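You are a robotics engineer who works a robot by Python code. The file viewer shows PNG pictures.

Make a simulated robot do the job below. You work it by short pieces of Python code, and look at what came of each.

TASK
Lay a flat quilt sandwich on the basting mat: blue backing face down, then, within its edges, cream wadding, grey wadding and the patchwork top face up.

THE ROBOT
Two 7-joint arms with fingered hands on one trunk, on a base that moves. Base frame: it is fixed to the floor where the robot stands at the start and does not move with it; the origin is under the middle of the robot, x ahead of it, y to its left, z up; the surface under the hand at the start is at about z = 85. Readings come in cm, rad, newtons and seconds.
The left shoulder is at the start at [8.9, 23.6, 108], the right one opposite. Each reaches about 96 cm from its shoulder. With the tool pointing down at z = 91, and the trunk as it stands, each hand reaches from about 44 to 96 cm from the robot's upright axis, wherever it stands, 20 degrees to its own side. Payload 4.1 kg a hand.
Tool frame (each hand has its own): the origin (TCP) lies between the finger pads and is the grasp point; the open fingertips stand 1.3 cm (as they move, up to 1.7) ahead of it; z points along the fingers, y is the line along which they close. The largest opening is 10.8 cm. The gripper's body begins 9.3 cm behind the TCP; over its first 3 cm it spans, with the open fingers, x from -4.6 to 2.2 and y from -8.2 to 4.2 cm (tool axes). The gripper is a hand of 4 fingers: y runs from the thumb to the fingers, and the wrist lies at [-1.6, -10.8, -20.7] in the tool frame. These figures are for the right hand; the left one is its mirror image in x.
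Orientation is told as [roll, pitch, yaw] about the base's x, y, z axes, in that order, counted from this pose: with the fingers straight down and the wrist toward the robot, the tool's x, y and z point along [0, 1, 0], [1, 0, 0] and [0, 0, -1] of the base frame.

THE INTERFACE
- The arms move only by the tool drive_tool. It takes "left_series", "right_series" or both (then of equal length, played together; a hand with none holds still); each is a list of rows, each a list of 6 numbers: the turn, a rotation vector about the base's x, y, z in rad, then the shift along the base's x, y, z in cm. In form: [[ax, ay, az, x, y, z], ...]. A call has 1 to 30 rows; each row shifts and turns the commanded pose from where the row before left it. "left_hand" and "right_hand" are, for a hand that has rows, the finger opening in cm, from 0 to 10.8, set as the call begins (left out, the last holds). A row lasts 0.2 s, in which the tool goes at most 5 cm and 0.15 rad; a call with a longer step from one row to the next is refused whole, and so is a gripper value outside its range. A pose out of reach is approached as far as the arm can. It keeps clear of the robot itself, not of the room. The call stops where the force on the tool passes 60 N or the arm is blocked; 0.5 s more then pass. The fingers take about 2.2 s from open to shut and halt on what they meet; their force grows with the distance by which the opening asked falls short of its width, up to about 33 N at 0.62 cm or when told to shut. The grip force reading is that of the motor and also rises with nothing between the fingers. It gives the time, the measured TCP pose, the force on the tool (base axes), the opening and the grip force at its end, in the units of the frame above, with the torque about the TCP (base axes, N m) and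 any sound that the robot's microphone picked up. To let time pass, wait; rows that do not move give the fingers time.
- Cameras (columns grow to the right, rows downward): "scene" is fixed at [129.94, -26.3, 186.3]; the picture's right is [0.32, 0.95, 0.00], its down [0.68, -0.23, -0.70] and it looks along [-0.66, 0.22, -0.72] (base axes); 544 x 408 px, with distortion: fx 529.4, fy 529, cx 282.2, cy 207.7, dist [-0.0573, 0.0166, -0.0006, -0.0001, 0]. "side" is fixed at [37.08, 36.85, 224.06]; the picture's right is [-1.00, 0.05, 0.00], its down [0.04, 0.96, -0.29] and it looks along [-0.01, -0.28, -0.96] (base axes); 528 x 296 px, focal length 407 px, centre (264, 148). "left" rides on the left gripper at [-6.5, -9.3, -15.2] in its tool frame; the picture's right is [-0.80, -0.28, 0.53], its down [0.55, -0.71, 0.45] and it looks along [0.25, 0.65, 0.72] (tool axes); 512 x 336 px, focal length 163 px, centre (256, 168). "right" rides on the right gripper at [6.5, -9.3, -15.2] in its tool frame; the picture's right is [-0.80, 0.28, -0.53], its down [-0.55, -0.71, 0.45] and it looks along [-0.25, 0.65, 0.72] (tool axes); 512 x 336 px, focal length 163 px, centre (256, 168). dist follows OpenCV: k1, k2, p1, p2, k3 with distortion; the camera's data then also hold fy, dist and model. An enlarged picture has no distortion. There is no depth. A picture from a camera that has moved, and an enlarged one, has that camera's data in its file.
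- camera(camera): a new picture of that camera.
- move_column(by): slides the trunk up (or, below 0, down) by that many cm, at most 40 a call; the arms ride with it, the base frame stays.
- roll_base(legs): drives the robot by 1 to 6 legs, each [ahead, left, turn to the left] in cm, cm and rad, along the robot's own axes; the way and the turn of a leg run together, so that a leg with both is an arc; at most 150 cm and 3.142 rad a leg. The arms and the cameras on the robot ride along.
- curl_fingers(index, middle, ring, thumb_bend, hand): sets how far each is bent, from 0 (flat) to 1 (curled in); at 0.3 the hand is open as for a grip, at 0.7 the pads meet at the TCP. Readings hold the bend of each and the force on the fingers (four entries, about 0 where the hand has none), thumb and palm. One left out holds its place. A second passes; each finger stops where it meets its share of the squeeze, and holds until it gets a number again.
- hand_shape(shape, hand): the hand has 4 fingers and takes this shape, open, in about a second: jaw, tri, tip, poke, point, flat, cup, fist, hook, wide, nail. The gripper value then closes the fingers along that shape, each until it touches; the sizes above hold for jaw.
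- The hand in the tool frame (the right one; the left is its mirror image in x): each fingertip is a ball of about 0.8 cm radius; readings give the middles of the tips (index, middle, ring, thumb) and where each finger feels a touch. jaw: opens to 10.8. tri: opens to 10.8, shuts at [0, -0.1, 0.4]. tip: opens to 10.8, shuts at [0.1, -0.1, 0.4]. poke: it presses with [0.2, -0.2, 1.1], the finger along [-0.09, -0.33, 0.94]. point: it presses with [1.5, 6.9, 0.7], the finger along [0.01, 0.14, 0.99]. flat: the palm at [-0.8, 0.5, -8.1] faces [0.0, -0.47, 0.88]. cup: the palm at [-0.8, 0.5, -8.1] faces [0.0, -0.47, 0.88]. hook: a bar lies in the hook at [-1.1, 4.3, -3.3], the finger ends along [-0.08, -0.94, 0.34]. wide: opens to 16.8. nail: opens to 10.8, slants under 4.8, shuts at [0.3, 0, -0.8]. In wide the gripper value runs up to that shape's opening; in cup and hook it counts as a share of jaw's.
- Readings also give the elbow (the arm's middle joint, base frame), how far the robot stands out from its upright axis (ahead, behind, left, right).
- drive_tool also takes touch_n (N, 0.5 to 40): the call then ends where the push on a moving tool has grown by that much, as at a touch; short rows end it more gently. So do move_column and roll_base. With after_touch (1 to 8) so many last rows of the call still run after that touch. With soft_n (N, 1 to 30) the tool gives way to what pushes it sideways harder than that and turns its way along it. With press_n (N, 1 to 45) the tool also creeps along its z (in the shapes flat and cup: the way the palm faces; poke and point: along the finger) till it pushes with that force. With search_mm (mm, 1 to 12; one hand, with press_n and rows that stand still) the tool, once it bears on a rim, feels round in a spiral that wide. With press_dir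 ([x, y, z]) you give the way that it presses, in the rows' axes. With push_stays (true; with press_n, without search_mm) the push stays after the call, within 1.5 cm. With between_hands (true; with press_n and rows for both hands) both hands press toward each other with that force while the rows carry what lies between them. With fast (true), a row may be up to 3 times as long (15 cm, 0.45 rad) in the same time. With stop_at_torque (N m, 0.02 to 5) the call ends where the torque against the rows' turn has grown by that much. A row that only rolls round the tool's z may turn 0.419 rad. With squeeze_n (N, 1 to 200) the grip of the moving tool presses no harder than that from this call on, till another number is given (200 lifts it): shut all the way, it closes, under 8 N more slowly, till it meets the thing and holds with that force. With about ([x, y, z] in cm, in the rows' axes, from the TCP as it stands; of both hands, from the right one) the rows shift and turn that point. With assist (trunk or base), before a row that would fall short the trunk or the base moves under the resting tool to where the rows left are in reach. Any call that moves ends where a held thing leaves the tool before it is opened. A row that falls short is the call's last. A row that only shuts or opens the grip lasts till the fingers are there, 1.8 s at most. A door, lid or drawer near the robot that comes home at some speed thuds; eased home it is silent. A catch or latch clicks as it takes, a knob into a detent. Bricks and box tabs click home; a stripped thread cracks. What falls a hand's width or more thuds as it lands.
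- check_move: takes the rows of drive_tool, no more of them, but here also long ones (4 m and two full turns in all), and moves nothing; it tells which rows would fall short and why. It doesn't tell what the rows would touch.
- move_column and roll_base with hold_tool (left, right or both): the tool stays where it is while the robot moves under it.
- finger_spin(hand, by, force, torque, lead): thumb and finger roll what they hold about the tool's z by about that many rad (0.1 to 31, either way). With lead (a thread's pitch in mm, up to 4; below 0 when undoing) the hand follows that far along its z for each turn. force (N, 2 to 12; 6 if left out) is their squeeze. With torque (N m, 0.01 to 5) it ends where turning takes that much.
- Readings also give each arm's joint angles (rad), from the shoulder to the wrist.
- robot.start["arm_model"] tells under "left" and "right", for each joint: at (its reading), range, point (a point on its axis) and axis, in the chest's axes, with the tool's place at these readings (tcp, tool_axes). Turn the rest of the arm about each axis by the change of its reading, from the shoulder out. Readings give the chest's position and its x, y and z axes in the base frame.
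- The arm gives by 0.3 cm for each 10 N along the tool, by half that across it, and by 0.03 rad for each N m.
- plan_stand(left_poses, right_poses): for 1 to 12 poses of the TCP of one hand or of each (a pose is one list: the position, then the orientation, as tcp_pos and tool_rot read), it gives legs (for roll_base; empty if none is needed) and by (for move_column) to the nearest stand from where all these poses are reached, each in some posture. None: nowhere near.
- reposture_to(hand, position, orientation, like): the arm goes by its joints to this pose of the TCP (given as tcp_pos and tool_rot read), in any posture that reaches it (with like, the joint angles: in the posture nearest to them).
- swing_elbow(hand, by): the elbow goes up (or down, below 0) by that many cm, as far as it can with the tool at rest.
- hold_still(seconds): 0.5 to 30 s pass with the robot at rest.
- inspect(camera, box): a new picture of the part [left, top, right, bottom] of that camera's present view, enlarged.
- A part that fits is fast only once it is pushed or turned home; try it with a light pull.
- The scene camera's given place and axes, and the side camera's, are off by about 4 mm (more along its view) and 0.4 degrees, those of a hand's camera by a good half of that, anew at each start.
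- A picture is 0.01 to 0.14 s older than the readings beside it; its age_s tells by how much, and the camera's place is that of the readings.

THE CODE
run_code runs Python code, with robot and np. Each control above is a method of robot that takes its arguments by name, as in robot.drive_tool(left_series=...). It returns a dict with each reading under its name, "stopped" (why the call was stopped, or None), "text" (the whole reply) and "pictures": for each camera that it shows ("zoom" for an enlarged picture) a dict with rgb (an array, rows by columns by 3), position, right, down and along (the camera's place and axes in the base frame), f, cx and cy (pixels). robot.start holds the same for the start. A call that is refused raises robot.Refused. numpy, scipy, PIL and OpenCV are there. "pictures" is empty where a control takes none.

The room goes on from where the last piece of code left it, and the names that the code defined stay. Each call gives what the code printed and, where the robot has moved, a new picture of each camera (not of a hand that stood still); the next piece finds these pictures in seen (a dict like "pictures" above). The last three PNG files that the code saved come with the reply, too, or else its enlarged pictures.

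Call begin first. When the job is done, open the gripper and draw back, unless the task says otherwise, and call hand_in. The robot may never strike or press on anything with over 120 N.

Request:
begin()

```text
The code runs in /workdir/runs/start0.
time_s: 0.0
left_tcp_pos: [55.37, 29.54, 109.35]
left_tool_rot: [0.0, 0.002, -0.002]
left_contact_force: [0.0, 0.4, 0.0]
left_torque: [-0.04, 0.04, 0.0]
left_width: 10.77
left_gripper_force: 0.1
left_shape: jaw
left_bend: [0.3, 0.3, 0.3, 0.3]
left_finger forces: [0.0, 0.0, 0.1, 0.1, 0.1, 0.1]
left_fingertips: [[-0.89, 6.09, 0.42], [0.93, 6.22, 0.37], [2.87, 6.22, -0.01], [0.7, -6.03, 0.1]]
left_joint angles: [1.107, 1.265, -0.358, 2.269, 1.381, -1.836, 1.098]
left_elbow: [30.72, 55.44, 109.76]
right_tcp_pos: [50.6, -15.59, 110.34]
right_tool_rot: [-0.001, 0.0, 0.001]
right_contact_force: [0.3, -0.5, 0.4]
right_torque: [0.01, 0.0, 0.0]
right_width: 10.75
right_gripper_force: 0.2
right_shape: jaw
right_bend: [0.3, 0.3, 0.3, 0.3]
right_finger forces: [0.0, 0.1, 0.0, 0.1, 0.0, 0.0]
right_fingertips: [[0.82, 6.08, 0.3], [-1.05, 6.21, 0.48], [-2.79, 6.19, 0.0], [-0.73, -6.07, 0.17]]
right_joint angles: [1.566, 1.119, -0.712, 2.016, -1.719, 1.841, -1.974]
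right_elbow: [36.71, -47.95, 118.95]
trunk travel left (down, up): [-57.5, 36.5]
robot x, y, heading: [0.31, -0.05, -0.003]
stands out: [63.6, 28.9, 63.2, 55.7]
chest position: [0.42, 0.02, 106.71]
chest axes: [[1.0, 0.0, -0.0038], [0.0, 1.0, -0.0005], [0.0038, 0.0005, 1.0]]
at 0 s; pictures: scene, right, left, side
```

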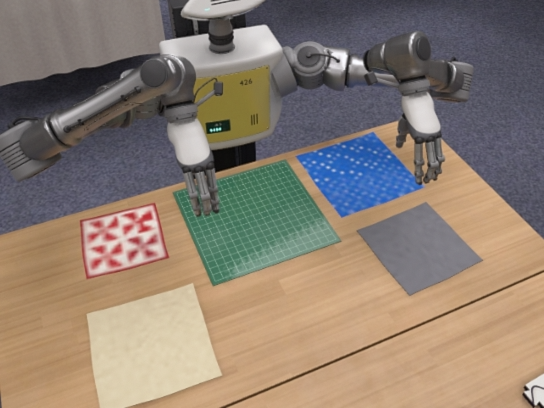

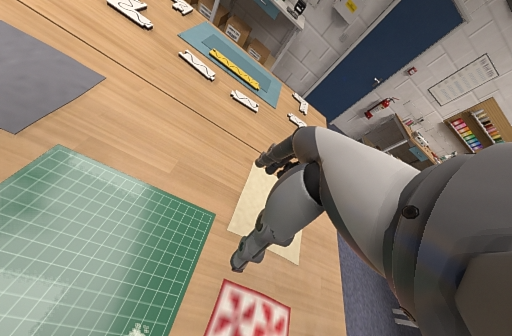

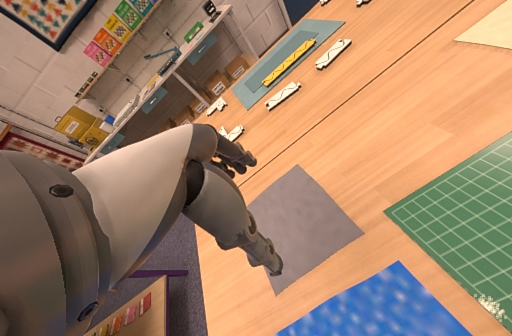

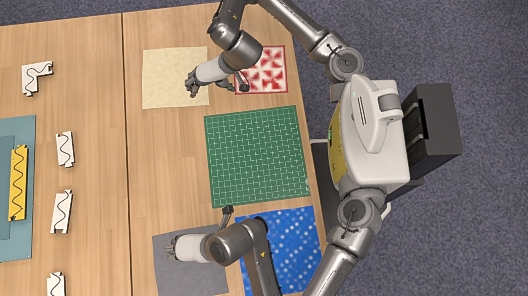

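```python
from PIL import Image
import cv2
print(robot.start.keys())
for k,v in robot.start['pictures'].items():
    print(k,{a:(b if a!='rgb' else b.shape) for a,b in v.items()})
r1=robot.inspect(camera='scene',box=[280,120,500,305])
r2=robot.inspect(camera='scene',box=[60,180,240,408])
r3=robot.inspect(camera='scene',box=[160,140,360,300])
print(r1['text'])
print({a:(b if a!='rgb' else b.shape) for a,b in r1['pictures']['zoom'].items()})
```

```text
dict_keys(['stopped', 'text', 'time_s', 'left_tcp_pos', 'left_tool_rot', 'left_contact_force', 'left_torque', 'left_width', 'left_gripper_force', 'left_shape', 'left_bend', 'left_finger forces', 'left_fingertips', 'left_joint angles', 'left_elbow', 'right_tcp_pos', 'right_tool_rot', 'right_contact_force', 'right_torque', 'right_width', 'right_gripper_force', 'right_shape', 'right_bend', 'right_finger forces', 'right_fingertips', 'right_joint angles', 'right_elbow', 'trunk travel left (down, up)', 'robot x, y, heading', 'stands out', 'chest position', 'chest axes', 'pictures', 'arm_model'])
scene {'position': array([129.94, -26.3 , 186.3 ]), 'right': array([0.3172, 0.9483, 0.    ]), 'down': array([ 0.6808, -0.2278, -0.6961]), 'along': array([-0.6602,  0.2208, -0.7179]), 'f': 529.4, 'cx': 282.2, 'cy': 207.7, 'fy': 529.0, 'dist': array([-0.0573,  0.0166, -0.0006, -0.0001,  0.    ]), 'model': 'radial', 'age_s': 0.048, 'rgb': (408, 544, 3)}
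right {'position': array([ 41.29,  -9.04, 125.53]), 'right': array([ 0.2836, -0.7979,  0.5321]), 'down': array([-0.706 , -0.5492, -0.4472]), 'along': array([ 0.649 , -0.2488, -0.719 ]), 'f': 163.2, 'cx': 256.0, 'cy': 168.0, 'age_s': 0.043, 'rgb': (336, 512, 3)}
left {'position': array([ 46.07,  23.1 , 124.63]), 'right': array([-0.2833, -0.7992, -0.5301]), 'down': array([-0.7066,  0.5477, -0.4481]), 'along': array([ 0.6485,  0.2477, -0.7198]), 'f': 163.2, 'cx': 256.0, 'cy': 168.0, 'age_s': 0.044, 'rgb': (336, 512, 3)}
side {'position': array([ 37.08,  36.85, 224.06]), 'right': array([-0.999 ,  0.0456,  0.    ]), 'down': array([ 0.0437,  0.9574, -0.2853]), 'along': array([-0.013 , -0.285 , -0.9584]), 'f': 406.6, 'cx': 264.0, 'cy': 148.0, 'age_s': 0.043, 'rgb': (296, 528, 3)}
2.19 times; it has an f, cx and cy of its own
{'position': array([129.94, -26.3 , 186.3 ]), 'right': array([0.3172, 0.9483, 0.    ]), 'down': array([ 0.6808, -0.2278, -0.6961]), 'along': array([-0.6602,  0.2208, -0.7179]), 'f': 1158.3, 'cx': 33.3, 'cy': 193.8, 'age_s': 0.048, 'rgb': (410, 544, 3)}
at 0 s; pictures: 002_zoom.png, 003_zoom.png, 004_zoom.png
```

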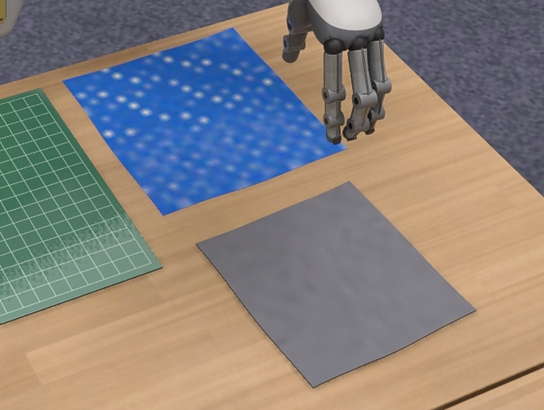

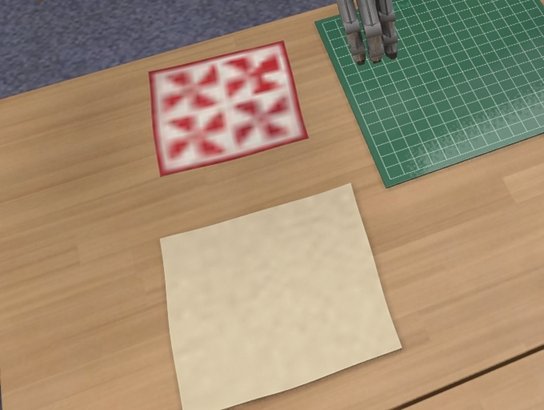

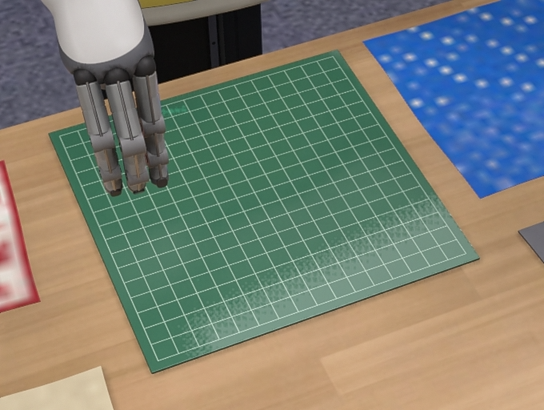

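```python
def ray(p,u,v):
    f=p['f']; fy=p.get('fy',f)
    if 'dist' in p:
        K=np.array([[f,0,p['cx']],[0,fy,p['cy']],[0,0,1]])
        x,y=cv2.undistortPoints(np.array([[[u,v]]],float),K,np.array(p['dist']))[0,0]
    else:
        x=(u-p['cx'])/f; y=(v-p['cy'])/fy
    d=np.array(p['along'])+x*np.array(p['right'])+y*np.array(p['down'])
    return np.array(p['position']),d/np.linalg.norm(d)
def onz(p,u,v,z=85.):
    o,d=ray(p,u,v); return o+d*(z-o[2])/d[2]
def proj(p,P):
    P=np.atleast_2d(np.array(P,float))-p['position']
    z=P@p['along']; x=P@p['right']/z; y=P@p['down']/z
    if 'dist' in p:
        k1,k2,p1,p2,k3=p['dist']; r2=x*x+y*y
        s=1+k1*r2+k2*r2**2+k3*r2**3
        x,y=x*s+2*p1*x*y+p2*(r2+2*x*x), y*s+p1*(r2+2*y*y)+2*p2*x*y
    return np.stack([x*p['f']+p['cx'],y*p.get('fy',p['f'])+p['cy']],-1)
def tri(*obs):
    A=np.zeros((3,3));b=np.zeros(3)
    for p,u,v in obs:
        o,d=ray(p,u,v);M=np.eye(3)-np.outer(d,d);A+=M;b+=M@o
    return np.linalg.solve(A,b)
def ortho(p,x0,x1,y0,y1,z=85.,s=8,grid=10):
    # image: right = -y ; up = +x
    xs=np.arange(x1,x0,-1/s); ys=np.arange(y1,y0,-1/s)
    X,Y=np.meshgrid(xs,ys,indexing='ij')
    uv=proj(p,np.stack([X.ravel(),Y.ravel(),np.full(X.size,z)],-1)).reshape(X.shape+(2,)).astype(np.float32)
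    im=cv2.remap(np.ascontiguousarray(p['rgb']),uv[...,0],uv[...,1],cv2.INTER_CUBIC)
    if grid:
        for x in range(int(np.ceil(x0/grid))*grid,int(x1)+1,grid):
            r=int(round((x1-x)*s)); im[min(r,im.shape[0]-1),::4]=(0,0,0); cv2.putText(im,str(x),(0,r),0,0.4,(255,255,0),1)
        for y in range(int(np.ceil(y0/grid))*grid,int(y1)+1,grid):
            c=int(round((y1-y)*s)); im[::4,min(c,im.shape[1]-1)]=(0,0,0); cv2.putText(im,str(y),(c,10),0,0.4,(255,255,0),1)
    return im
def save(im,n): Image.fromarray(im).save(n)
P0=robot.start['pictures']
sc,sd=P0['scene'],P0['side']
# mat corners
for a,b in [((173,192),(295,106)),((287,160),(310,195)),((341,240),(212,208)),((213,285),(204,116)),((87,313),(207,47)),((193,284),(208,105)),((221,375),(143,109)),((357,229),(152,236))]:
    print(tri((sc,*a),(sd,*b)).round(1), onz(sc,*a).round(1), onz(sd,*b).round(1))
save(ortho(sc,15,95,-60,65),'o1.png'); save(ortho(sd,15,95,-60,65),'o2.png')
```

```text
[ 22.7 -20.9  85.3] [ 21.5 -21.7  85. ] [ 23.1 -20.1  85. ]
[19.9 12.6 85.5] [18.8 12.3 85. ] [20.1 13.1 85. ]
[53.4 15.5 85.9] [52.2 15.3 85. ] [53.9 16.1 85. ]
[ 56.2 -18.1  85.4] [ 55.6 -18.5  85. ] [ 56.5 -17.7  85. ]
[ 55.  -46.6  85.4] [ 54.2 -47.3  85. ] [ 55.3 -46.1  85. ]
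[ 54.7 -22.3  85.6] [ 53.8 -22.9  85. ] [ 55.1 -22.   85. ]
[ 78.6 -21.8  85.3] [ 78.2 -22.2  85. ] [ 78.9 -21.5  85. ]
[ 66.2  19.6 101.5] [50.1 20.7 85. ] [74.1 24.5 85. ]
at 0 s; pictures: o1.png, o2.png
```

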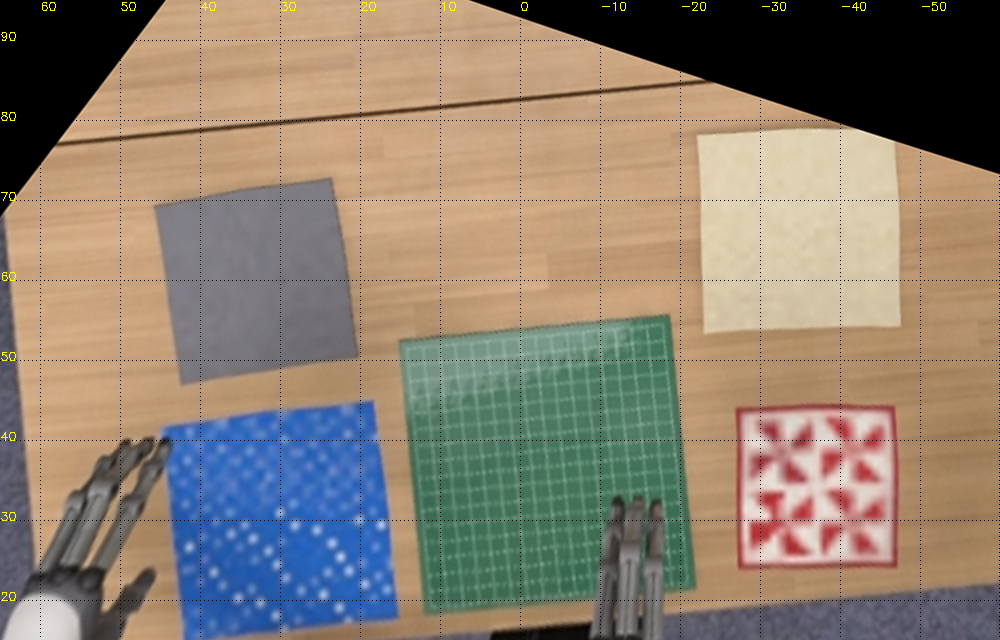

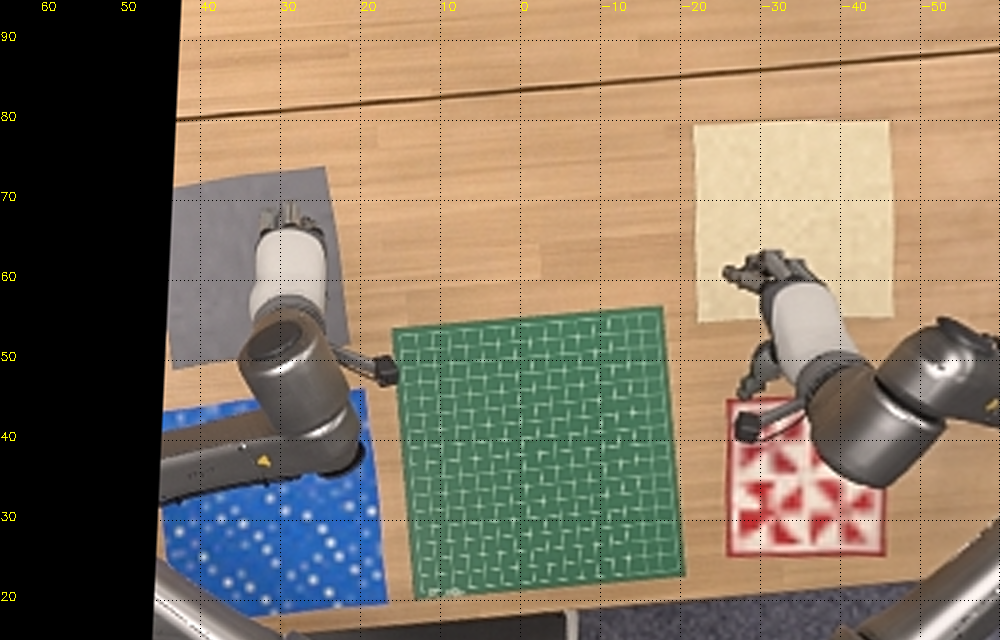

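```python
import time
for uv in [(0,85),(100,70),(160,62)]: print(onz(sc,*uv,z=0).round(0))
for uv in [(527,0),(527,295),(460,120)]: print(onz(sd,*uv,z=0).round(0))
print(robot.start['arm_model'])
r=robot.plan_stand(left_poses=[[24,9,86,0,0,0.08],[44,43,86,0,0,0.08],[50,12,115,0,0,0.08]],right_poses=[[26,-15,86,0,0,0.08],[45,21,86,0,0,0.08],[52,-13,115,0,0,0.08]])
print(r['text'])
r=robot.inspect(camera='scene',box=[70,195,180,285])
r=robot.inspect(camera='side',box=[225,195,335,296])
r=robot.inspect(camera='side',box=[300,40,528,240])
```

```text
[-204. -107.    0.]
[-201.  -43.    0.]
[-198.   -4.    0.]
[-140. -122.    0.]
[-99.  56.   0.]
[-82. -42.   0.]
{'left': {'at': [1.10636, 1.26571, -0.35797, 2.26858, 1.38125, -1.83539, 1.09851], 'range': [[-1.15192, 2.96706], [-0.40143, 2.56563], [-2.56563, 2.56563], [0.03491, 2.51327], [-2.86234, 2.86234], [-2.00713, 2.00713], [-3.00197, 3.00197]], 'point': [[6.6, 16.52, 0.06], [8.54, 23.52, 1.22], [14.38, 33.41, 1.24], [30.14, 55.23, 3.25], [34.75, 47.41, 9.52], [43.63, 31.08, 23.68], [46.97, 31.08, 19.31]], 'axis': [[0.0011, -0.9552, -0.296], [0.4446, -0.2646, 0.8557], [-0.5086, -0.861, -0.002], [0.5348, -0.3141, -0.7844], [-0.1902, 0.8598, -0.474], [-0.7078, -0.4547, -0.5407], [-0.6069, -0.0003, 0.7948]], 'slides': [False, False, False, False, False, False, False], 'tcp': [54.58, 29.46, 3.06], 'tool_axes': [[0.0, 1.0, 0.0004], [1.0, 0.0, 0.0064], [0.0064, 0.0004, -1.0]]}, 'right': {'at': [1.56608, 1.11841, -0.71209, 2.01533, -1.71967, 1.8408, -1.97397], 'range': [[-1.15192, 2.96706], [-0.40143, 2.56563], [-2.56563, 2.56563], [0.03491, 2.51327], [-2.86234, 2.86234], [-2.00713, 2.00713], [-3.00197, 3.00197]], 'point': [[6.6, -16.61, 0.05], [8.76, -23.34, 2.12], [16.6, -31.36, 4.59], [36.41, -48.03, 12.21], [40.46, -39.77,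 18.29], [38.8, -17.31, 24.55], [42.14, -17.31, 20.18]], 'axis': [[-0.0011, -0.9555, 0.2951], [-0.0011, -0.2951, -0.9555], [0.6826, -0.6985, 0.2149], [-0.5525, -0.3007, 0.7774], [0.1383, 0.8866, 0.4413], [-0.731, 0.392, -0.5586], [0.6072, 0.0, -0.7946]], 'slides': [False, False, False, False, False, False, False], 'tcp': [49.76, -15.7, 3.93], 'tool_axes': [[-0.0002, 1.0, -0.0002], [1.0, 0.0002, 0.0067], [0.0067, -0.0002, -1.0]]}}
legs: []
by: 30.0
at 0 s; pictures: scene, side, 006_zoom.png, 007_zoom.png, 008_zoom.png
```

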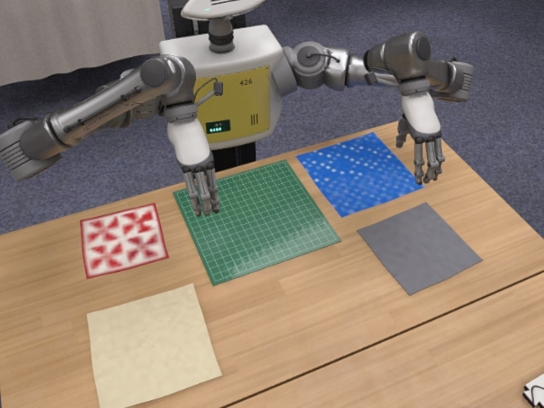

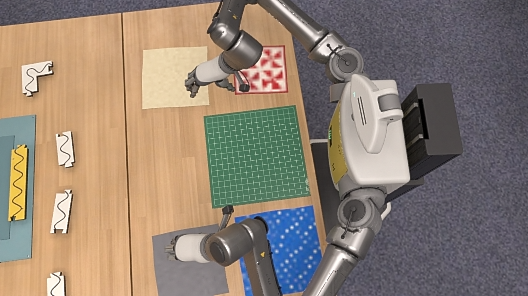

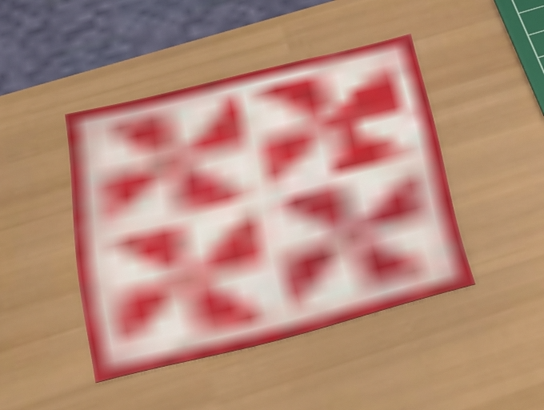

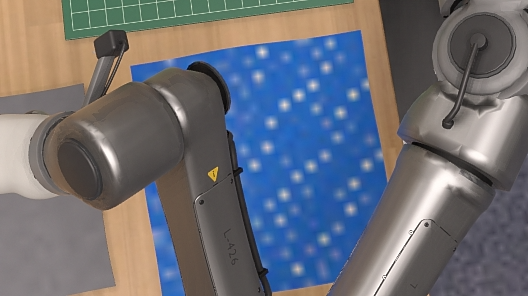

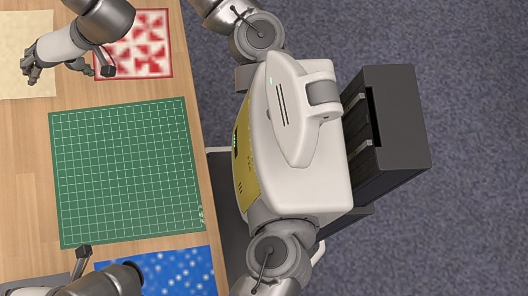

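```python
from scipy.spatial.transform import Rotation as Rot
R0=np.array([[0,1,0],[1,0,0],[0,0,-1.]]).T
def Rm(rpy): return Rot.from_euler('xyz',rpy).as_matrix()@R0
S=dict(robot.start)
def upd(r):
    for k,v in r.items():
        if k!='pictures': S[k]=v
    return r
def st(h=('left','right')):
    for s in ([h] if isinstance(h,str) else h):
        print(s,'pos',S[s+'_tcp_pos'],'rot',S[s+'_tool_rot'],'F',S[s+'_contact_force'],'w',S[s+'_width'],'gf',S[s+'_gripper_force'],'ff',S[s+'_finger forces'])
    print('t',S['time_s'],'stopped',S['stopped'])
r=upd(robot.move_column(by=18)); st()
r=upd(robot.roll_base(legs=[[-22,12,0]])); print(r['text'])
```

```text
left pos [55.55, 29.63, 127.31] rot [-0.002, 0.002, -0.002] F [0.6, -0.3, -0.8] w 10.77 gf 0.0 ff [0.1, 0.0, 0.0, 0.0, 0.0, 0.1]
right pos [50.71, -15.6, 128.26] rot [-0.001, 0.002, 0.001] F [0.3, 0.0, 1.2] w 10.75 gf 0.1 ff [0.1, 0.2, 0.0, 0.1, 0.1, 0.1]
t 2.8 stopped None
time_s: 5.1
left_tcp_pos: [33.16, 41.53, 127.47]
left_tool_rot: [-0.002, 0.0, 0.0]
left_contact_force: [0.5, -0.3, -0.1]
left_torque: [-0.01, -0.03, -0.02]
left_width: 10.77
left_gripper_force: 0.0
left_shape: jaw
left_bend: [0.3, 0.3, 0.3, 0.3]
left_finger forces: [0.1, 0.1, 0.0, 0.1, 0.1, 0.0]
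left_fingertips: [[-0.89, 6.09, 0.42], [0.93, 6.22, 0.37], [2.87, 6.22, -0.01], [0.7, -6.03, 0.1]]
left_joint angles: [1.107, 1.265, -0.354, 2.267, 1.384, -1.84, 1.098]
left_elbow: [8.3, 67.1, 127.98]
right_tcp_pos: [28.3, -3.58, 128.46]
right_tool_rot: [-0.001, 0.0, 0.003]
right_contact_force: [-0.6, -0.2, -0.5]
right_torque: [-0.01, -0.03, -0.06]
right_width: 10.75
right_gripper_force: 0.1
right_shape: jaw
right_bend: [0.3, 0.3, 0.3, 0.3]
right_finger forces: [0.0, 0.1, 0.1, 0.1, 0.0, 0.1]
right_fingertips: [[0.82, 6.08, 0.3], [-1.05, 6.21, 0.48], [-2.79, 6.19, 0.0], [-0.73, -6.07, 0.17]]
right_joint angles: [1.569, 1.119, -0.712, 2.016, -1.717, 1.843, -1.974]
right_elbow: [14.99, -36.16, 137.1]
trunk travel left (down, up): [-75.4, 18.6]
robot x, y, heading: [-22.42, 11.98, 0.004]
stands out: [63.4, 28.9, 63.3, 55.6]
chest position: [-21.74, 11.85, 124.81]
chest axes: [[1.0, 0.0015, -0.0024], [-0.0015, 1.0, -0.0011], [0.0024, 0.0011, 1.0]]
at 5 s; pictures: scene, right, left, side
```

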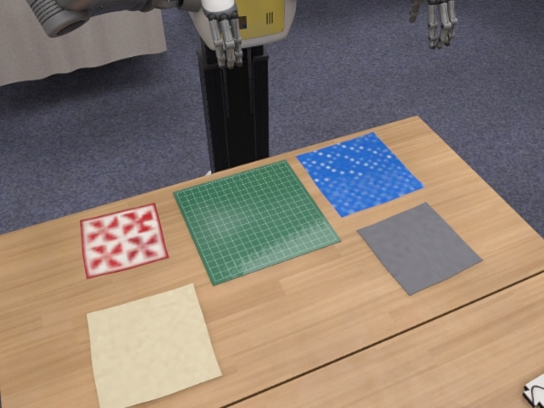

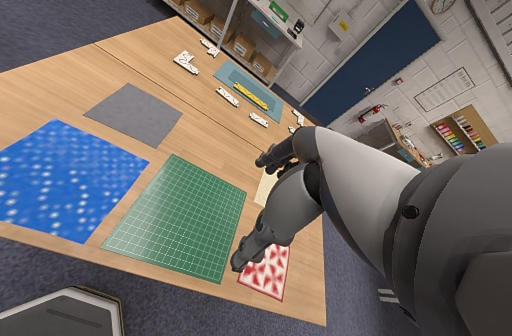

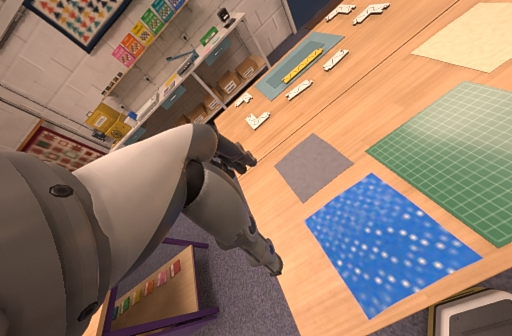

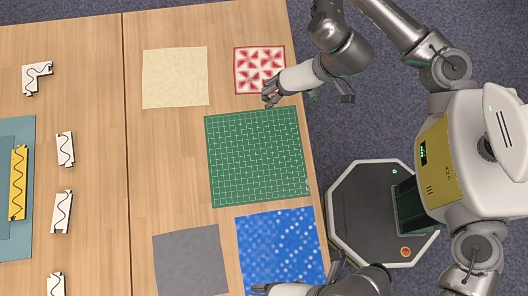

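```python
import os,pickle
def zoom(cam,P,pad=3,z=85.3,ref=None):
    # enlarged picture around 3D points P
    ref=ref or robot.camera(camera=cam)['pictures'][cam]
    P=np.array([list(p)+[z] if len(p)==2 else list(p) for p in P],float)
    uv=proj(ref,P); H,W=ref['rgb'].shape[:2]
    b=[int(max(0,uv[:,0].min()-pad)),int(max(0,uv[:,1].min()-pad)),int(min(W,uv[:,0].max()+pad)),int(min(H,uv[:,1].max()+pad))]
    return robot.inspect(camera=cam,box=b)['pictures']['zoom']
def box(c,h): return [(c[0]+a*h,c[1]+b*h) for a in(-1,1) for b in (-1,1)]
mat0=np.array([[22.7,-20.9],[19.9,12.6],[53.4,15.5],[56.2,-18.1]])
refs={c:robot.camera(camera=c)['pictures'][c] for c in ['scene','side','left','right']}
Z={}
rows=[]
for c in refs:
    row=[]
    for i,m in enumerate(mat0):
        try:
            p=zoom(c,box(m,5),ref=refs[c]); Z[c,i]=p
            row.append(ortho(p,m[0]-3,m[0]+3,m[1]-3,m[1]+3,z=85.5,s=36,grid=0)[:216,:216])
        except Exception as e:
            print(c,i,e); row.append(np.zeros((216,216,3),np.uint8))
    rows.append(np.hstack(row))
save(np.vstack(rows),'a.png')
```

```text
left 0 618 is not a number from 0 to 512
at 5 s; pictures: a.png
```

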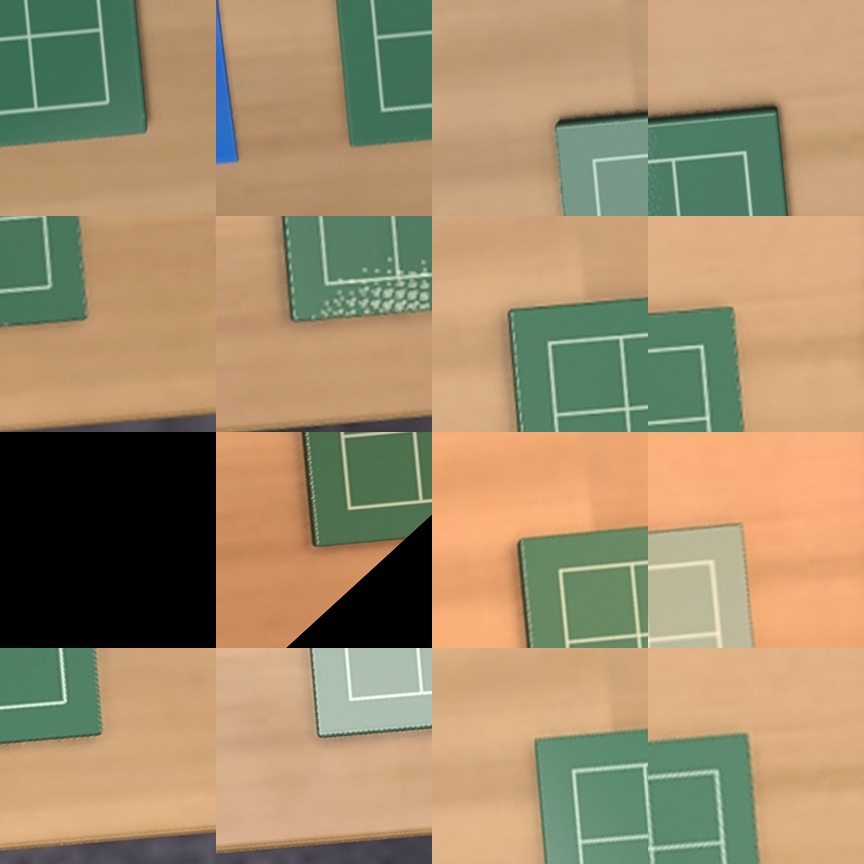

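```python
def pose(h): return np.array(S[h+'_tcp_pos'],float),Rm(S[h+'_tool_rot'])
def mkrows(h,wps,ns):
    p,R=pose(h); rows=[]
    for (q,rpy),n in zip(wps,ns):
        q=p if q is None else np.array(q,float); Q=R if rpy is None else Rm(rpy)
        rv=Rot.from_matrix(Q@R.T).as_rotvec()
        rows+=[list(rv/n)+list((q-p)/n)]*n
        p,R=q,Q
    return [[float(x) for x in r] for r in rows]
def counts(W,step,astep):
    ns=None
    for h,wps in W.items():
        p,R=pose(h); c=[]
        for q,rpy in wps:
            q=p if q is None else np.array(q,float); Q=R if rpy is None else Rm(rpy)
            c.append(max(1,int(np.ceil(np.linalg.norm(q-p)/step)),int(np.ceil(Rot.from_matrix(Q@R.T).magnitude()/astep))))
            p,R=q,Q
        ns=c if ns is None else [max(a,b) for a,b in zip(ns,c)]
    return ns
def path(L=None,R=None,step=3.5,astep=0.12,check=False,**kw):
    W={h:w for h,w in (('left',L),('right',R)) if w is not None}
    ns=counts(W,step,astep)
    rows={h+'_series':mkrows(h,w,ns) for h,w in W.items()}
    N=sum(ns)
    if check:
        W1={h+'_series':mkrows(h,w,[1]*len(w)) for h,w in W.items()}
        print(robot.check_move(**W1)['text']); return
    for i in range(0,N,30):
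        r=upd(robot.drive_tool(**{k:v[i:i+30] for k,v in rows.items()},**kw))
        if r['stopped']: print('STOPPED',r['stopped']); break
    return r
def go(L=None,R=None,Lr=None,Rr=None,**kw):
    return path(L=None if (L is None and Lr is None) else [(L,Lr)],R=None if (R is None and Rr is None) else [(R,Rr)],**kw)
def still(hs,n=2,**kw):
    return upd(robot.drive_tool(**{h+'_series':[[0]*6]*n for h in hs},**kw))
def tips(h):
    p,R=pose(h); return (np.array(S[h+'_fingertips'])@R.T+p).round(2)
for h in ('left','right'):
    r=upd(robot.hand_shape(shape='tip',hand=h))
print(S['left_fingertips'],S['right_fingertips'])
path(L=[([42,42,97],[0,0,0.1]),([42,42,86],None)],R=[([44,21,97],[0,0,0.1]),([44,21,86],None)],check=True)
```

```text
[[-0.11, 5.93, 0.4], [0.99, -0.4, -5.08], [2.71, -0.73, -6.0], [0.7, -6.03, 0.1]] [[0.03, 6.01, 0.31], [-1.0, -0.35, -4.61], [-2.7, -0.81, -5.72], [-0.73, -6.07, 0.17]]
every row is in reach
left fingertips at the last pose, as now bent (base frame): [[47.9, 42.4, 85.7], [41.4, 42.9, 91.2], [40.8, 44.5, 92.1], [35.8, 42.0, 85.9]]
right fingertips at the last pose, as now bent (base frame): [[50.0, 21.5, 85.7], [43.6, 19.9, 90.8], [43.3, 18.1, 91.9], [37.9, 19.6, 85.8]]
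at 7 s; pictures: scene, right, left, side
```

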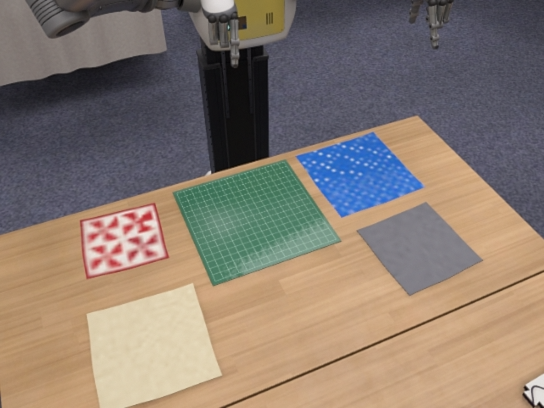

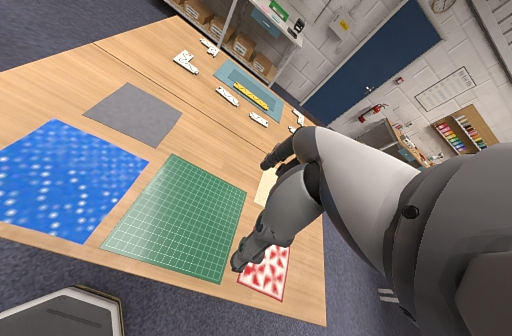

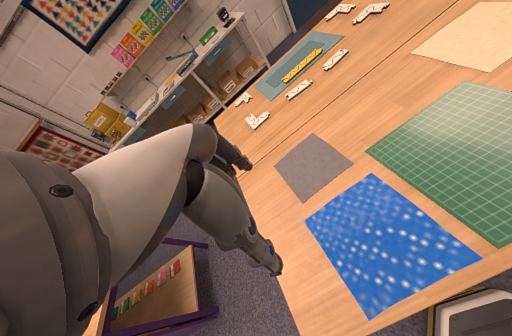

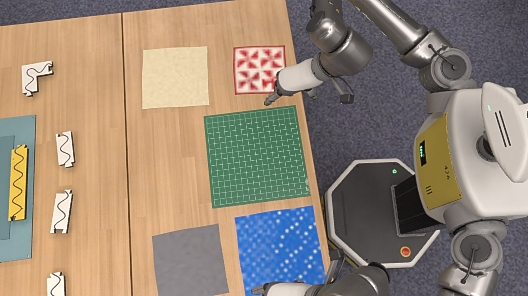

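```python
matc=np.array([38.4,-2.55]); matth=np.radians(5.05)
def R2(t): return np.array([[np.cos(t),-np.sin(t)],[np.sin(t),np.cos(t)]])
GC=np.array([[-16,-16],[-16,16],[16,16],[16,-16.]])
def matpt(g): return matc+R2(matth)@g
def find_corner(p,g,z=85.3):
    m=matpt(g); s=30
    im=ortho(p,m[0]-3.5,m[0]+3.5,m[1]-3.5,m[1]+3.5,z=z,s=s,grid=0)
    gray=im.astype(np.float32).mean(2)
    hp=gray-cv2.medianBlur(gray.astype(np.uint8),15).astype(np.float32); hp=np.clip(hp,0,25)
    xs=np.arange(1.6,-1.6,-1/s); X,Y=np.meshgrid(xs,xs,indexing='ij')
    L=np.stack([X,Y],-1)@R2(matth)*(-np.sign(g))
    a,b=L[...,0],L[...,1]
    T=np.maximum(np.exp(-(a/0.06)**2)*(b>-0.05),np.exp(-(b/0.06)**2)*(a>-0.05)).astype(np.float32)
    c=cv2.matchTemplate(hp,T,cv2.TM_CCOEFF_NORMED); _,sc_,_,(cc,rr)=cv2.minMaxLoc(c)
    return np.array([m[0]+3.5-1.6-rr/s,m[1]+3.5-1.6-cc/s,z]),sc_
OBS=[]
def collect(cams):
    for c in cams:
        ref=robot.camera(camera=c)['pictures'][c]; H,W=ref['rgb'].shape[:2]
        for i,g in enumerate(GC):
            m=matpt(g); uv=proj(ref,[*m,85.3])[0]
            if not(8<uv[0]<W-8 and 8<uv[1]<H-8): continue
            p=zoom(c,box(m,4),ref=ref); q,s_=find_corner(p,g)
            if s_>0.6:
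                d=q-p['position']; OBS.append((c,i,{k:p[k] for k in('position','right','down','along')},np.array([d@p['right'],d@p['down']])/(d@p['along'])))
            print(c,i,q.round(2),round(s_,2),end=' | ')
        print()
collect(['scene','side','left','right'])
go(L=[45,30,108],R=[35,-20,108],Lr=[0,0,0.1],Rr=[0,0,0.1]); collect(['left','right'])
go(L=[45,18,100],R=[50,-22,100],Lr=[0,0,-0.3],Rr=[0,0,0.4]); collect(['left','right'])
go(L=[33,22,104],R=[30,-10,102],Lr=[0,0,0.2],Rr=[0,0,-0.1]); collect(['left','right']); st()
save(np.zeros((8,8,3),np.uint8),'n.png')
```

```text
scene 0 [ 22.64 -20.86  85.3 ] 0.92 | scene 1 [19.65 11.08 85.3 ] 0.92 | scene 2 [51.83 14.1  85.3 ] 0.87 | scene 3 [ 54.81 -17.75  85.3 ] 0.78 | 
side 0 [ 23.74 -19.36  85.3 ] 0.89 | side 1 [22.95 12.68 85.3 ] 0.59 | side 2 [52.9  15.23 85.3 ] 0.8 | side 3 [ 55.65 -16.65  85.3 ] 0.88 | 
left 1 [20.92 11.88 85.3 ] 0.73 | left 2 [52.86 14.96 85.3 ] 0.8 | left 3 [ 55.98 -17.05  85.3 ] 0.93 | 
right 0 [ 24.27 -19.9   85.3 ] 0.92 | right 1 [21.49 11.75 85.3 ] 0.89 | right 2 [53.1  14.53 85.3 ] 0.93 | right 3 [ 55.98 -17.15  85.3 ] 0.9 | 
left 2 [52.8  14.96 85.3 ] 0.78 | 
right 0 [ 24.27 -19.73  85.3 ] 0.86 | right 2 [52.96 14.53 85.3 ] 0.92 | right 3 [ 55.85 -16.95  85.3 ] 0.92 | 
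left 2 [52.66 15.   85.3 ] 0.88 | left 3 [ 55.75 -17.05  85.3 ] 0.94 | 
right 2 [53.06 14.56 85.3 ] 0.9 | right 3 [ 55.88 -16.81  85.3 ] 0.91 | 
left 1 [20.92 12.01 85.3 ] 0.9 | left 2 [52.83 15.06 85.3 ] 0.92 | left 3 [ 55.95 -16.91  85.3 ] 0.93 | 
right 0 [ 24.04 -19.8   85.3 ] 0.81 | right 2 [52.56 14.4  85.3 ] 0.93 | right 3 [ 55.55 -17.01  85.3 ] 0.81 | 
left pos [32.83, 21.96, 103.95] rot [0.008, -0.006, 0.204] F [-0.3, -0.1, -0.2] w 10.39 gf 0.1 ff [0.0, 0.0, 0.1, 0.0, 0.1, 0.1]
right pos [29.95, -9.92, 101.84] rot [0.0, 0.002, -0.1] F [0.0, 0.0, 0.7] w 9.99 gf 0.0 ff [0.0, 0.1, 0.0, 0.1, 0.0, 0.1]
t 21.0 stopped None
at 22 s; pictures: scene, right, left, side, n.png
```

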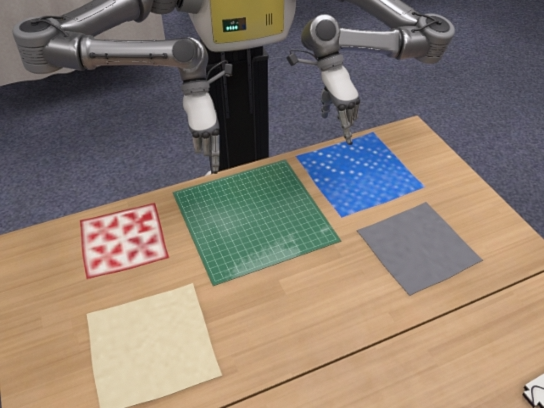

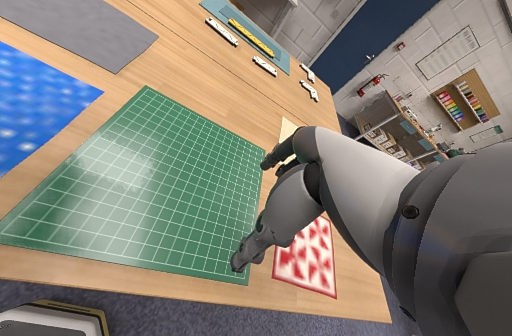

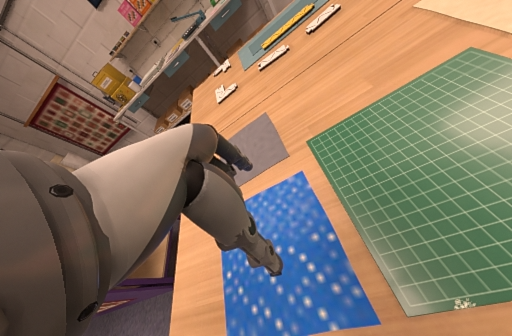

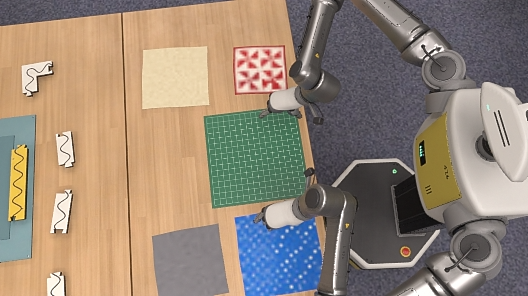

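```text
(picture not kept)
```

```python
go(L=[45,30,100],R=[40,-5,90],Lr=[0,0,0.1],Rr=[0,0,0.1])
for w in [6,4,3,2,1,0]:
    still(['left','right'],3,left_hand=w,right_hand=w)
    print(w,S['left_width'],S['left_fingertips'][0],S['left_fingertips'][3],S['left_gripper_force'],'|',S['right_width'],S['right_fingertips'][0],S['right_fingertips'][3],S['right_gripper_force'])
still(['left','right'],3,left_hand=4,right_hand=4)
go(R=[40,-5,87.5])
r=go(R=[40,-5,85.5],step=0.15,touch_n=2); st('right'); print(tips('right'))
still(['right'],4); st('right'); print(tips('right'))
go(R=[40,-5,92])
```

```text
6 6.18 [0.1, 3.8, 0.52] [0.4, -3.81, 0.29] 0.1 | 5.93 [-0.01, 3.94, 0.55] [-0.41, -3.85, 0.3] 0.0
4 3.73 [-0.02, 2.76, 0.54] [0.2, -2.78, 0.37] 0.1 | 3.86 [0.0, 2.66, 0.53] [-0.2, -2.88, 0.32] 0.1
3 3.05 [-0.03, 2.23, 0.4] [0.12, -2.29, 0.22] 0.1 | 2.84 [-0.1, 2.16, 0.38] [-0.04, -2.29, 0.26] 0.0
2 1.94 [-0.11, 1.62, 0.41] [0.09, -1.92, 0.33] 0.1 | 1.87 [-0.02, 1.63, 0.46] [0.0, -1.77, 0.3] 0.0
1 1.04 [-0.08, 1.19, 0.42] [-0.02, -1.29, 0.29] 0.0 | 0.73 [0.13, 1.2, 0.51] [0.0, -1.32, 0.43] 0.0
0 0.0 [-0.27, 0.61, 0.4] [-0.2, -0.34, 0.21] 33.0 | 0.0 [0.17, 0.51, 0.52] [0.24, -0.51, 0.32] 33.1
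STOPPED stopped in row 9 (right hand): the force on the tool changed by as much as was asked; the commanded pose now lies on the row's line, as far along as the tool got
right pos [40.12, -4.95, 86.53] rot [-0.001, -0.001, 0.101] F [1.0, 0.2, -0.3] w 3.9 gf 0.0 ff [0.1, 0.0, 0.0, 0.0, 0.1, 0.0]
t 44.4 stopped stopped in row 9 (right hand): the force on the tool changed by as much as was asked; the commanded pose now lies on the row's line, as far along as the tool got
[[42.9  -4.63 86.1 ]
 [39.83 -5.81 91.54]
 [39.61 -7.7  92.49]
 [37.36 -5.45 86.23]]
right pos [40.06, -4.96, 86.6] rot [-0.001, -0.001, 0.101] F [0.0, 0.6, -0.3] w 3.9 gf 0.1 ff [0.1, 0.0, 0.0, 0.0, 0.0, 0.0]
t 45.2 stopped None
[[42.84 -4.64 86.17]
 [39.77 -5.82 91.61]
 [39.55 -7.71 92.56]
 [37.3  -5.46 86.3 ]]
at 46 s; pictures: scene, right, left, side
```

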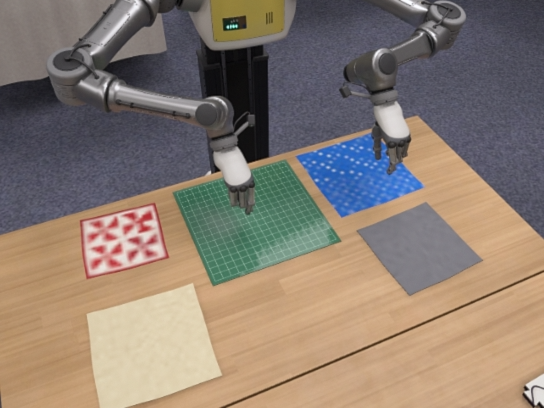

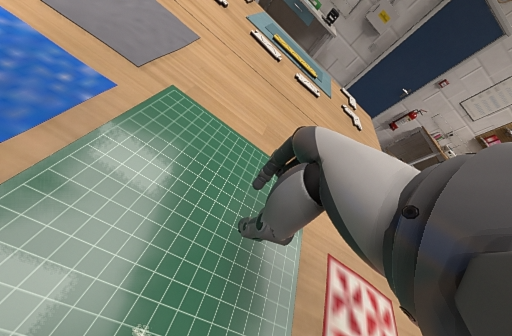

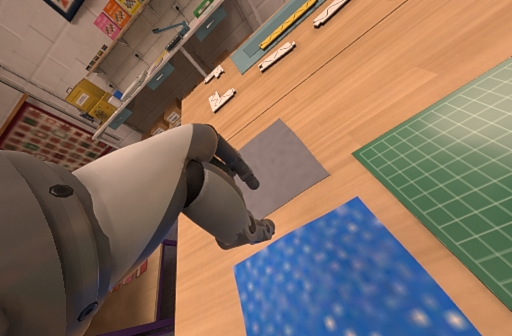

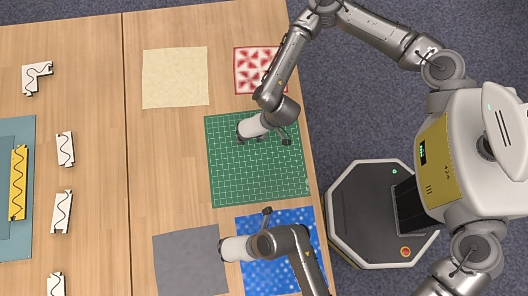

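```python
from scipy.optimize import least_squares
CN=['scene','side','left','right']
def corr(p,x):
    A=np.stack([p['right'],p['down'],p['along']],1)
    U,_,Vt=np.linalg.svd(A);A=U@Vt
    q=dict(p); q['position']=p['position']+A@x[:3]; B=A@Rot.from_rotvec(x[3:]).as_matrix()
    q['right'],q['down'],q['along']=B.T; return q
def res(v):
    out=[]
    for c,i,p,uv in OBS:
        q=corr(p,v[4+6*CN.index(c):10+6*CN.index(c)])
        P=np.array([*(v[:2]+R2(v[2])@GC[i]),v[3]])-q['position']
        e=(np.array([P@q['right'],P@q['down']])/(P@q['along'])-uv)*(P@q['along'])
        out+=list(e/(0.03 if c in('scene','side') else 0.1))
    for k,c in enumerate(CN):
        f=1 if k<2 else 0.55
        out+=list(v[4+6*k:7+6*k]/(0.35*f))+list(v[7+6*k:10+6*k]/(0.005*f))
    out.append((v[3]-85.27)/0.05)
    return np.array(out)
sol=least_squares(res,np.r_[matc,matth,85.27,np.zeros(24)],loss='soft_l1')
print(sol.x[:4],sol.x[4:].reshape(4,6).round(4),np.abs(sol.fun).max())
matc=sol.x[:2].copy();matth=sol.x[2]; CAL={c:sol.x[4+6*k:10+6*k] for k,c in enumerate(CN)}
def cam(c): return corr(robot.camera(camera=c)['pictures'][c],CAL[c])
def zc(c,P,pad=3,z=85.3): return corr(zoom(c,P,pad,z),CAL[c])
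def oz(c,x0,x1,y0,y1,z=85.3,s=20,grid=5):
    p=zc(c,[(x0,y0),(x0,y1),(x1,y0),(x1,y1)],z=z); return ortho(p,x0,x1,y0,y1,z=z,s=s,grid=grid)
go(L=[25,50,115],R=[25,-20,115])
save(oz('scene',12,50,12,50,z=85.1),'a.png'); save(oz('side',12,50,12,50,z=85.1),'b.png')
```

```text
[38.10459067 -2.21674827  0.09193466 85.26342692] [[ 3.940e-02 -2.825e-01  5.010e-02 -4.600e-03  9.200e-03 -1.100e-03]
 [ 7.490e-02  3.500e-03  1.075e-01  1.100e-03  8.000e-04 -6.500e-03]
 [-5.840e-02  2.092e-01  2.660e-02  3.000e-04  3.000e-04  3.900e-03]
 [ 3.520e-02  9.000e-04 -6.442e-01 -9.000e-04 -7.600e-03 -7.000e-04]] 3.346563217139935
at 50 s; pictures: scene, right, left, side, a.png, b.png
```

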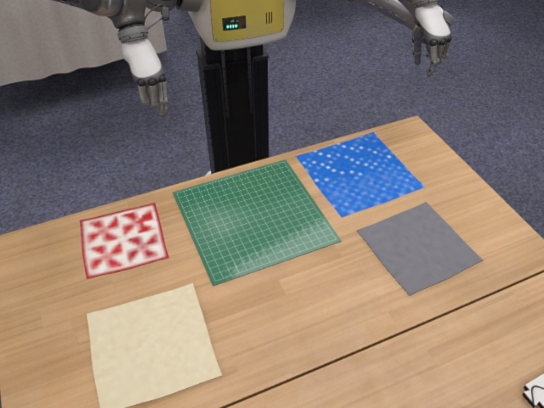

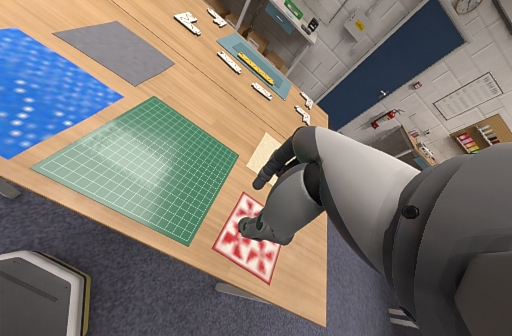

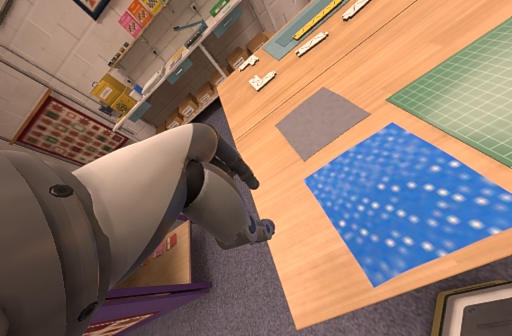

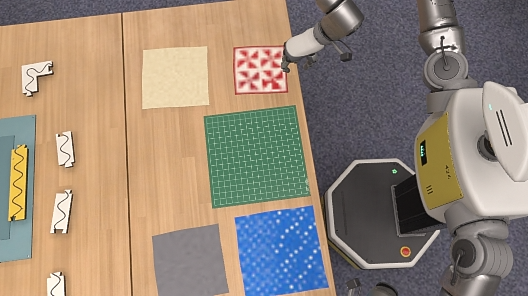

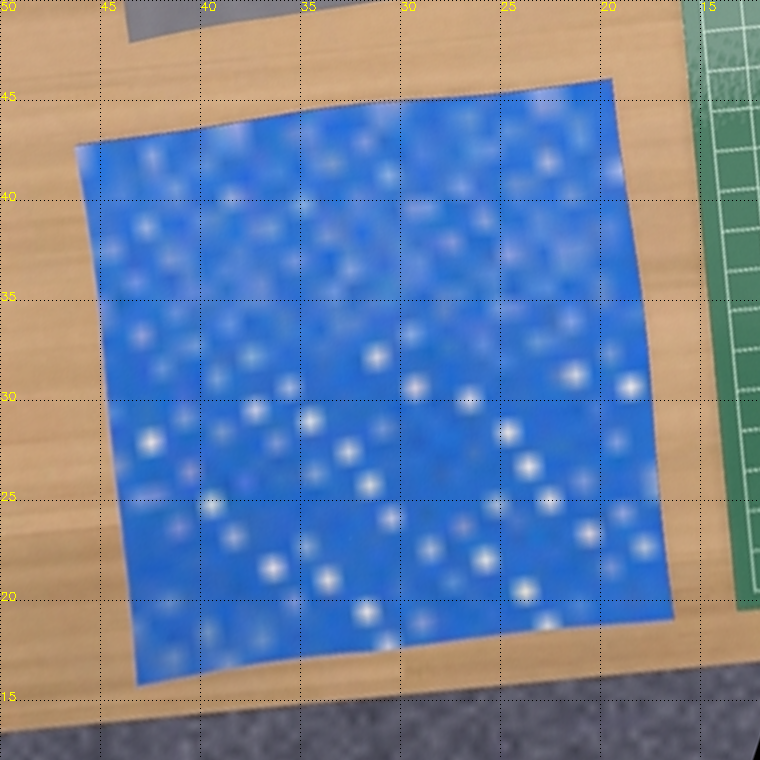

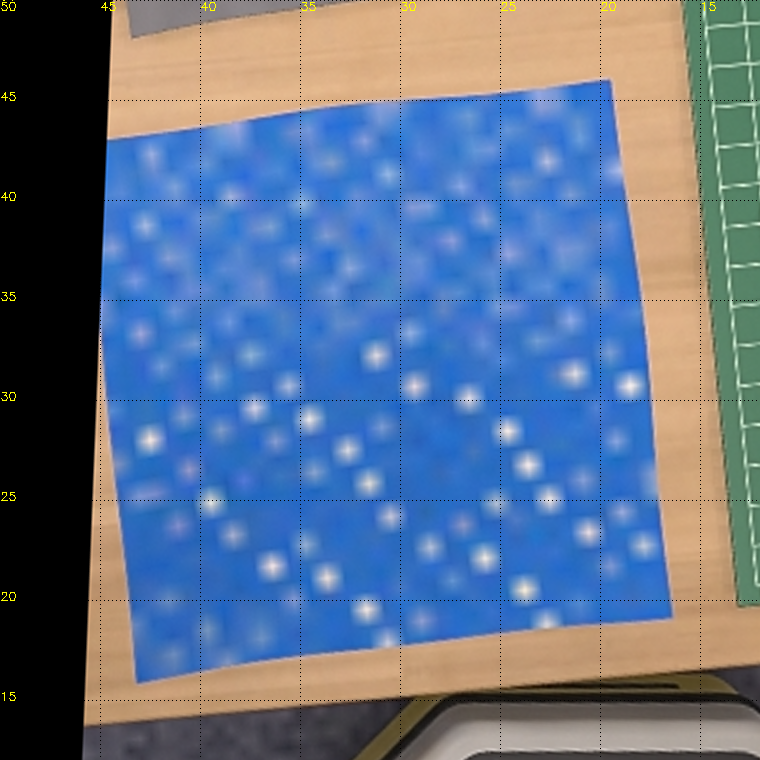

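```python
th=np.radians(7.0); U=np.array([np.cos(th),np.sin(th)]); V=np.array([-np.sin(th),np.cos(th)])
cR=np.array([46.05,19.45]); cL=np.array([42.75,46.2])
gR=cR-2.7*U+2.5*V; gL=cL-2.7*U-2.5*V
print(gR,gL)
rp=[0,-0.025,th]
path(L=[([*gL,100],rp),([*gL,90],rp)],R=[([*gR,100],rp),([*gR,90],rp)],left_hand=3,right_hand=3)
go(L=[*gL,87.2],R=[*gR,87.2],step=1); go(L=[*gL,87.0],R=[*gR,87.0]); st(); print(tips('left')[[0,3]],tips('right')[[0,3]])
def look(c,P,h=6,z=86.5):
    return zc(c,[(P[0]+a*h,P[1]+b*h,z+e) for a in(-1,1) for b in(-1,1) for e in(-1,2)])['rgb']
def tile(ims,n='t.png',w=500,cols=2):
    ims=[cv2.resize(i,(w,int(i.shape[0]*w/i.shape[1])),interpolation=cv2.INTER_AREA) for i in ims]
    H=max(i.shape[0] for i in ims); ims=[np.pad(i,((0,H-i.shape[0]),(0,0),(0,0))) for i in ims]
    while len(ims)%cols: ims.append(np.zeros_like(ims[0]))
    save(np.vstack([np.hstack(ims[i:i+cols]) for i in range(0,len(ims),cols)]),n)
def grips(h=4.5,n='t.png'):
    l,r=S['left_tcp_pos'],S['right_tcp_pos']
    tile([look('left',l,h,l[2]-1),look('right',r,h,r[2]-1),look('scene',l,h+1,l[2]-1),look('scene',r,h+1,r[2]-1)],n)
grips()
```

```text
[43.06545203 21.60231815] [40.37479875 43.38958739]
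left pos [40.45, 43.33, 86.94] rot [-0.005, -0.017, 0.121] F [-0.4, -0.5, 0.5] w 2.97 gf 0.2 ff [0.0, 0.1, 0.1, 0.0, 0.0, 0.1]
right pos [42.94, 21.53, 86.85] rot [0.001, -0.023, 0.126] F [0.0, -0.5, -0.7] w 2.9 gf 0.1 ff [0.0, 0.0, 0.0, 0.0, 0.0, 0.0]
t 56.3 stopped None
[[42.64 43.62 86.59]
 [38.05 43.22 86.61]] [[45.3  21.8  86.48]
 [40.7  21.19 86.51]]
at 56 s; pictures: scene, right, left, side, t.png
```

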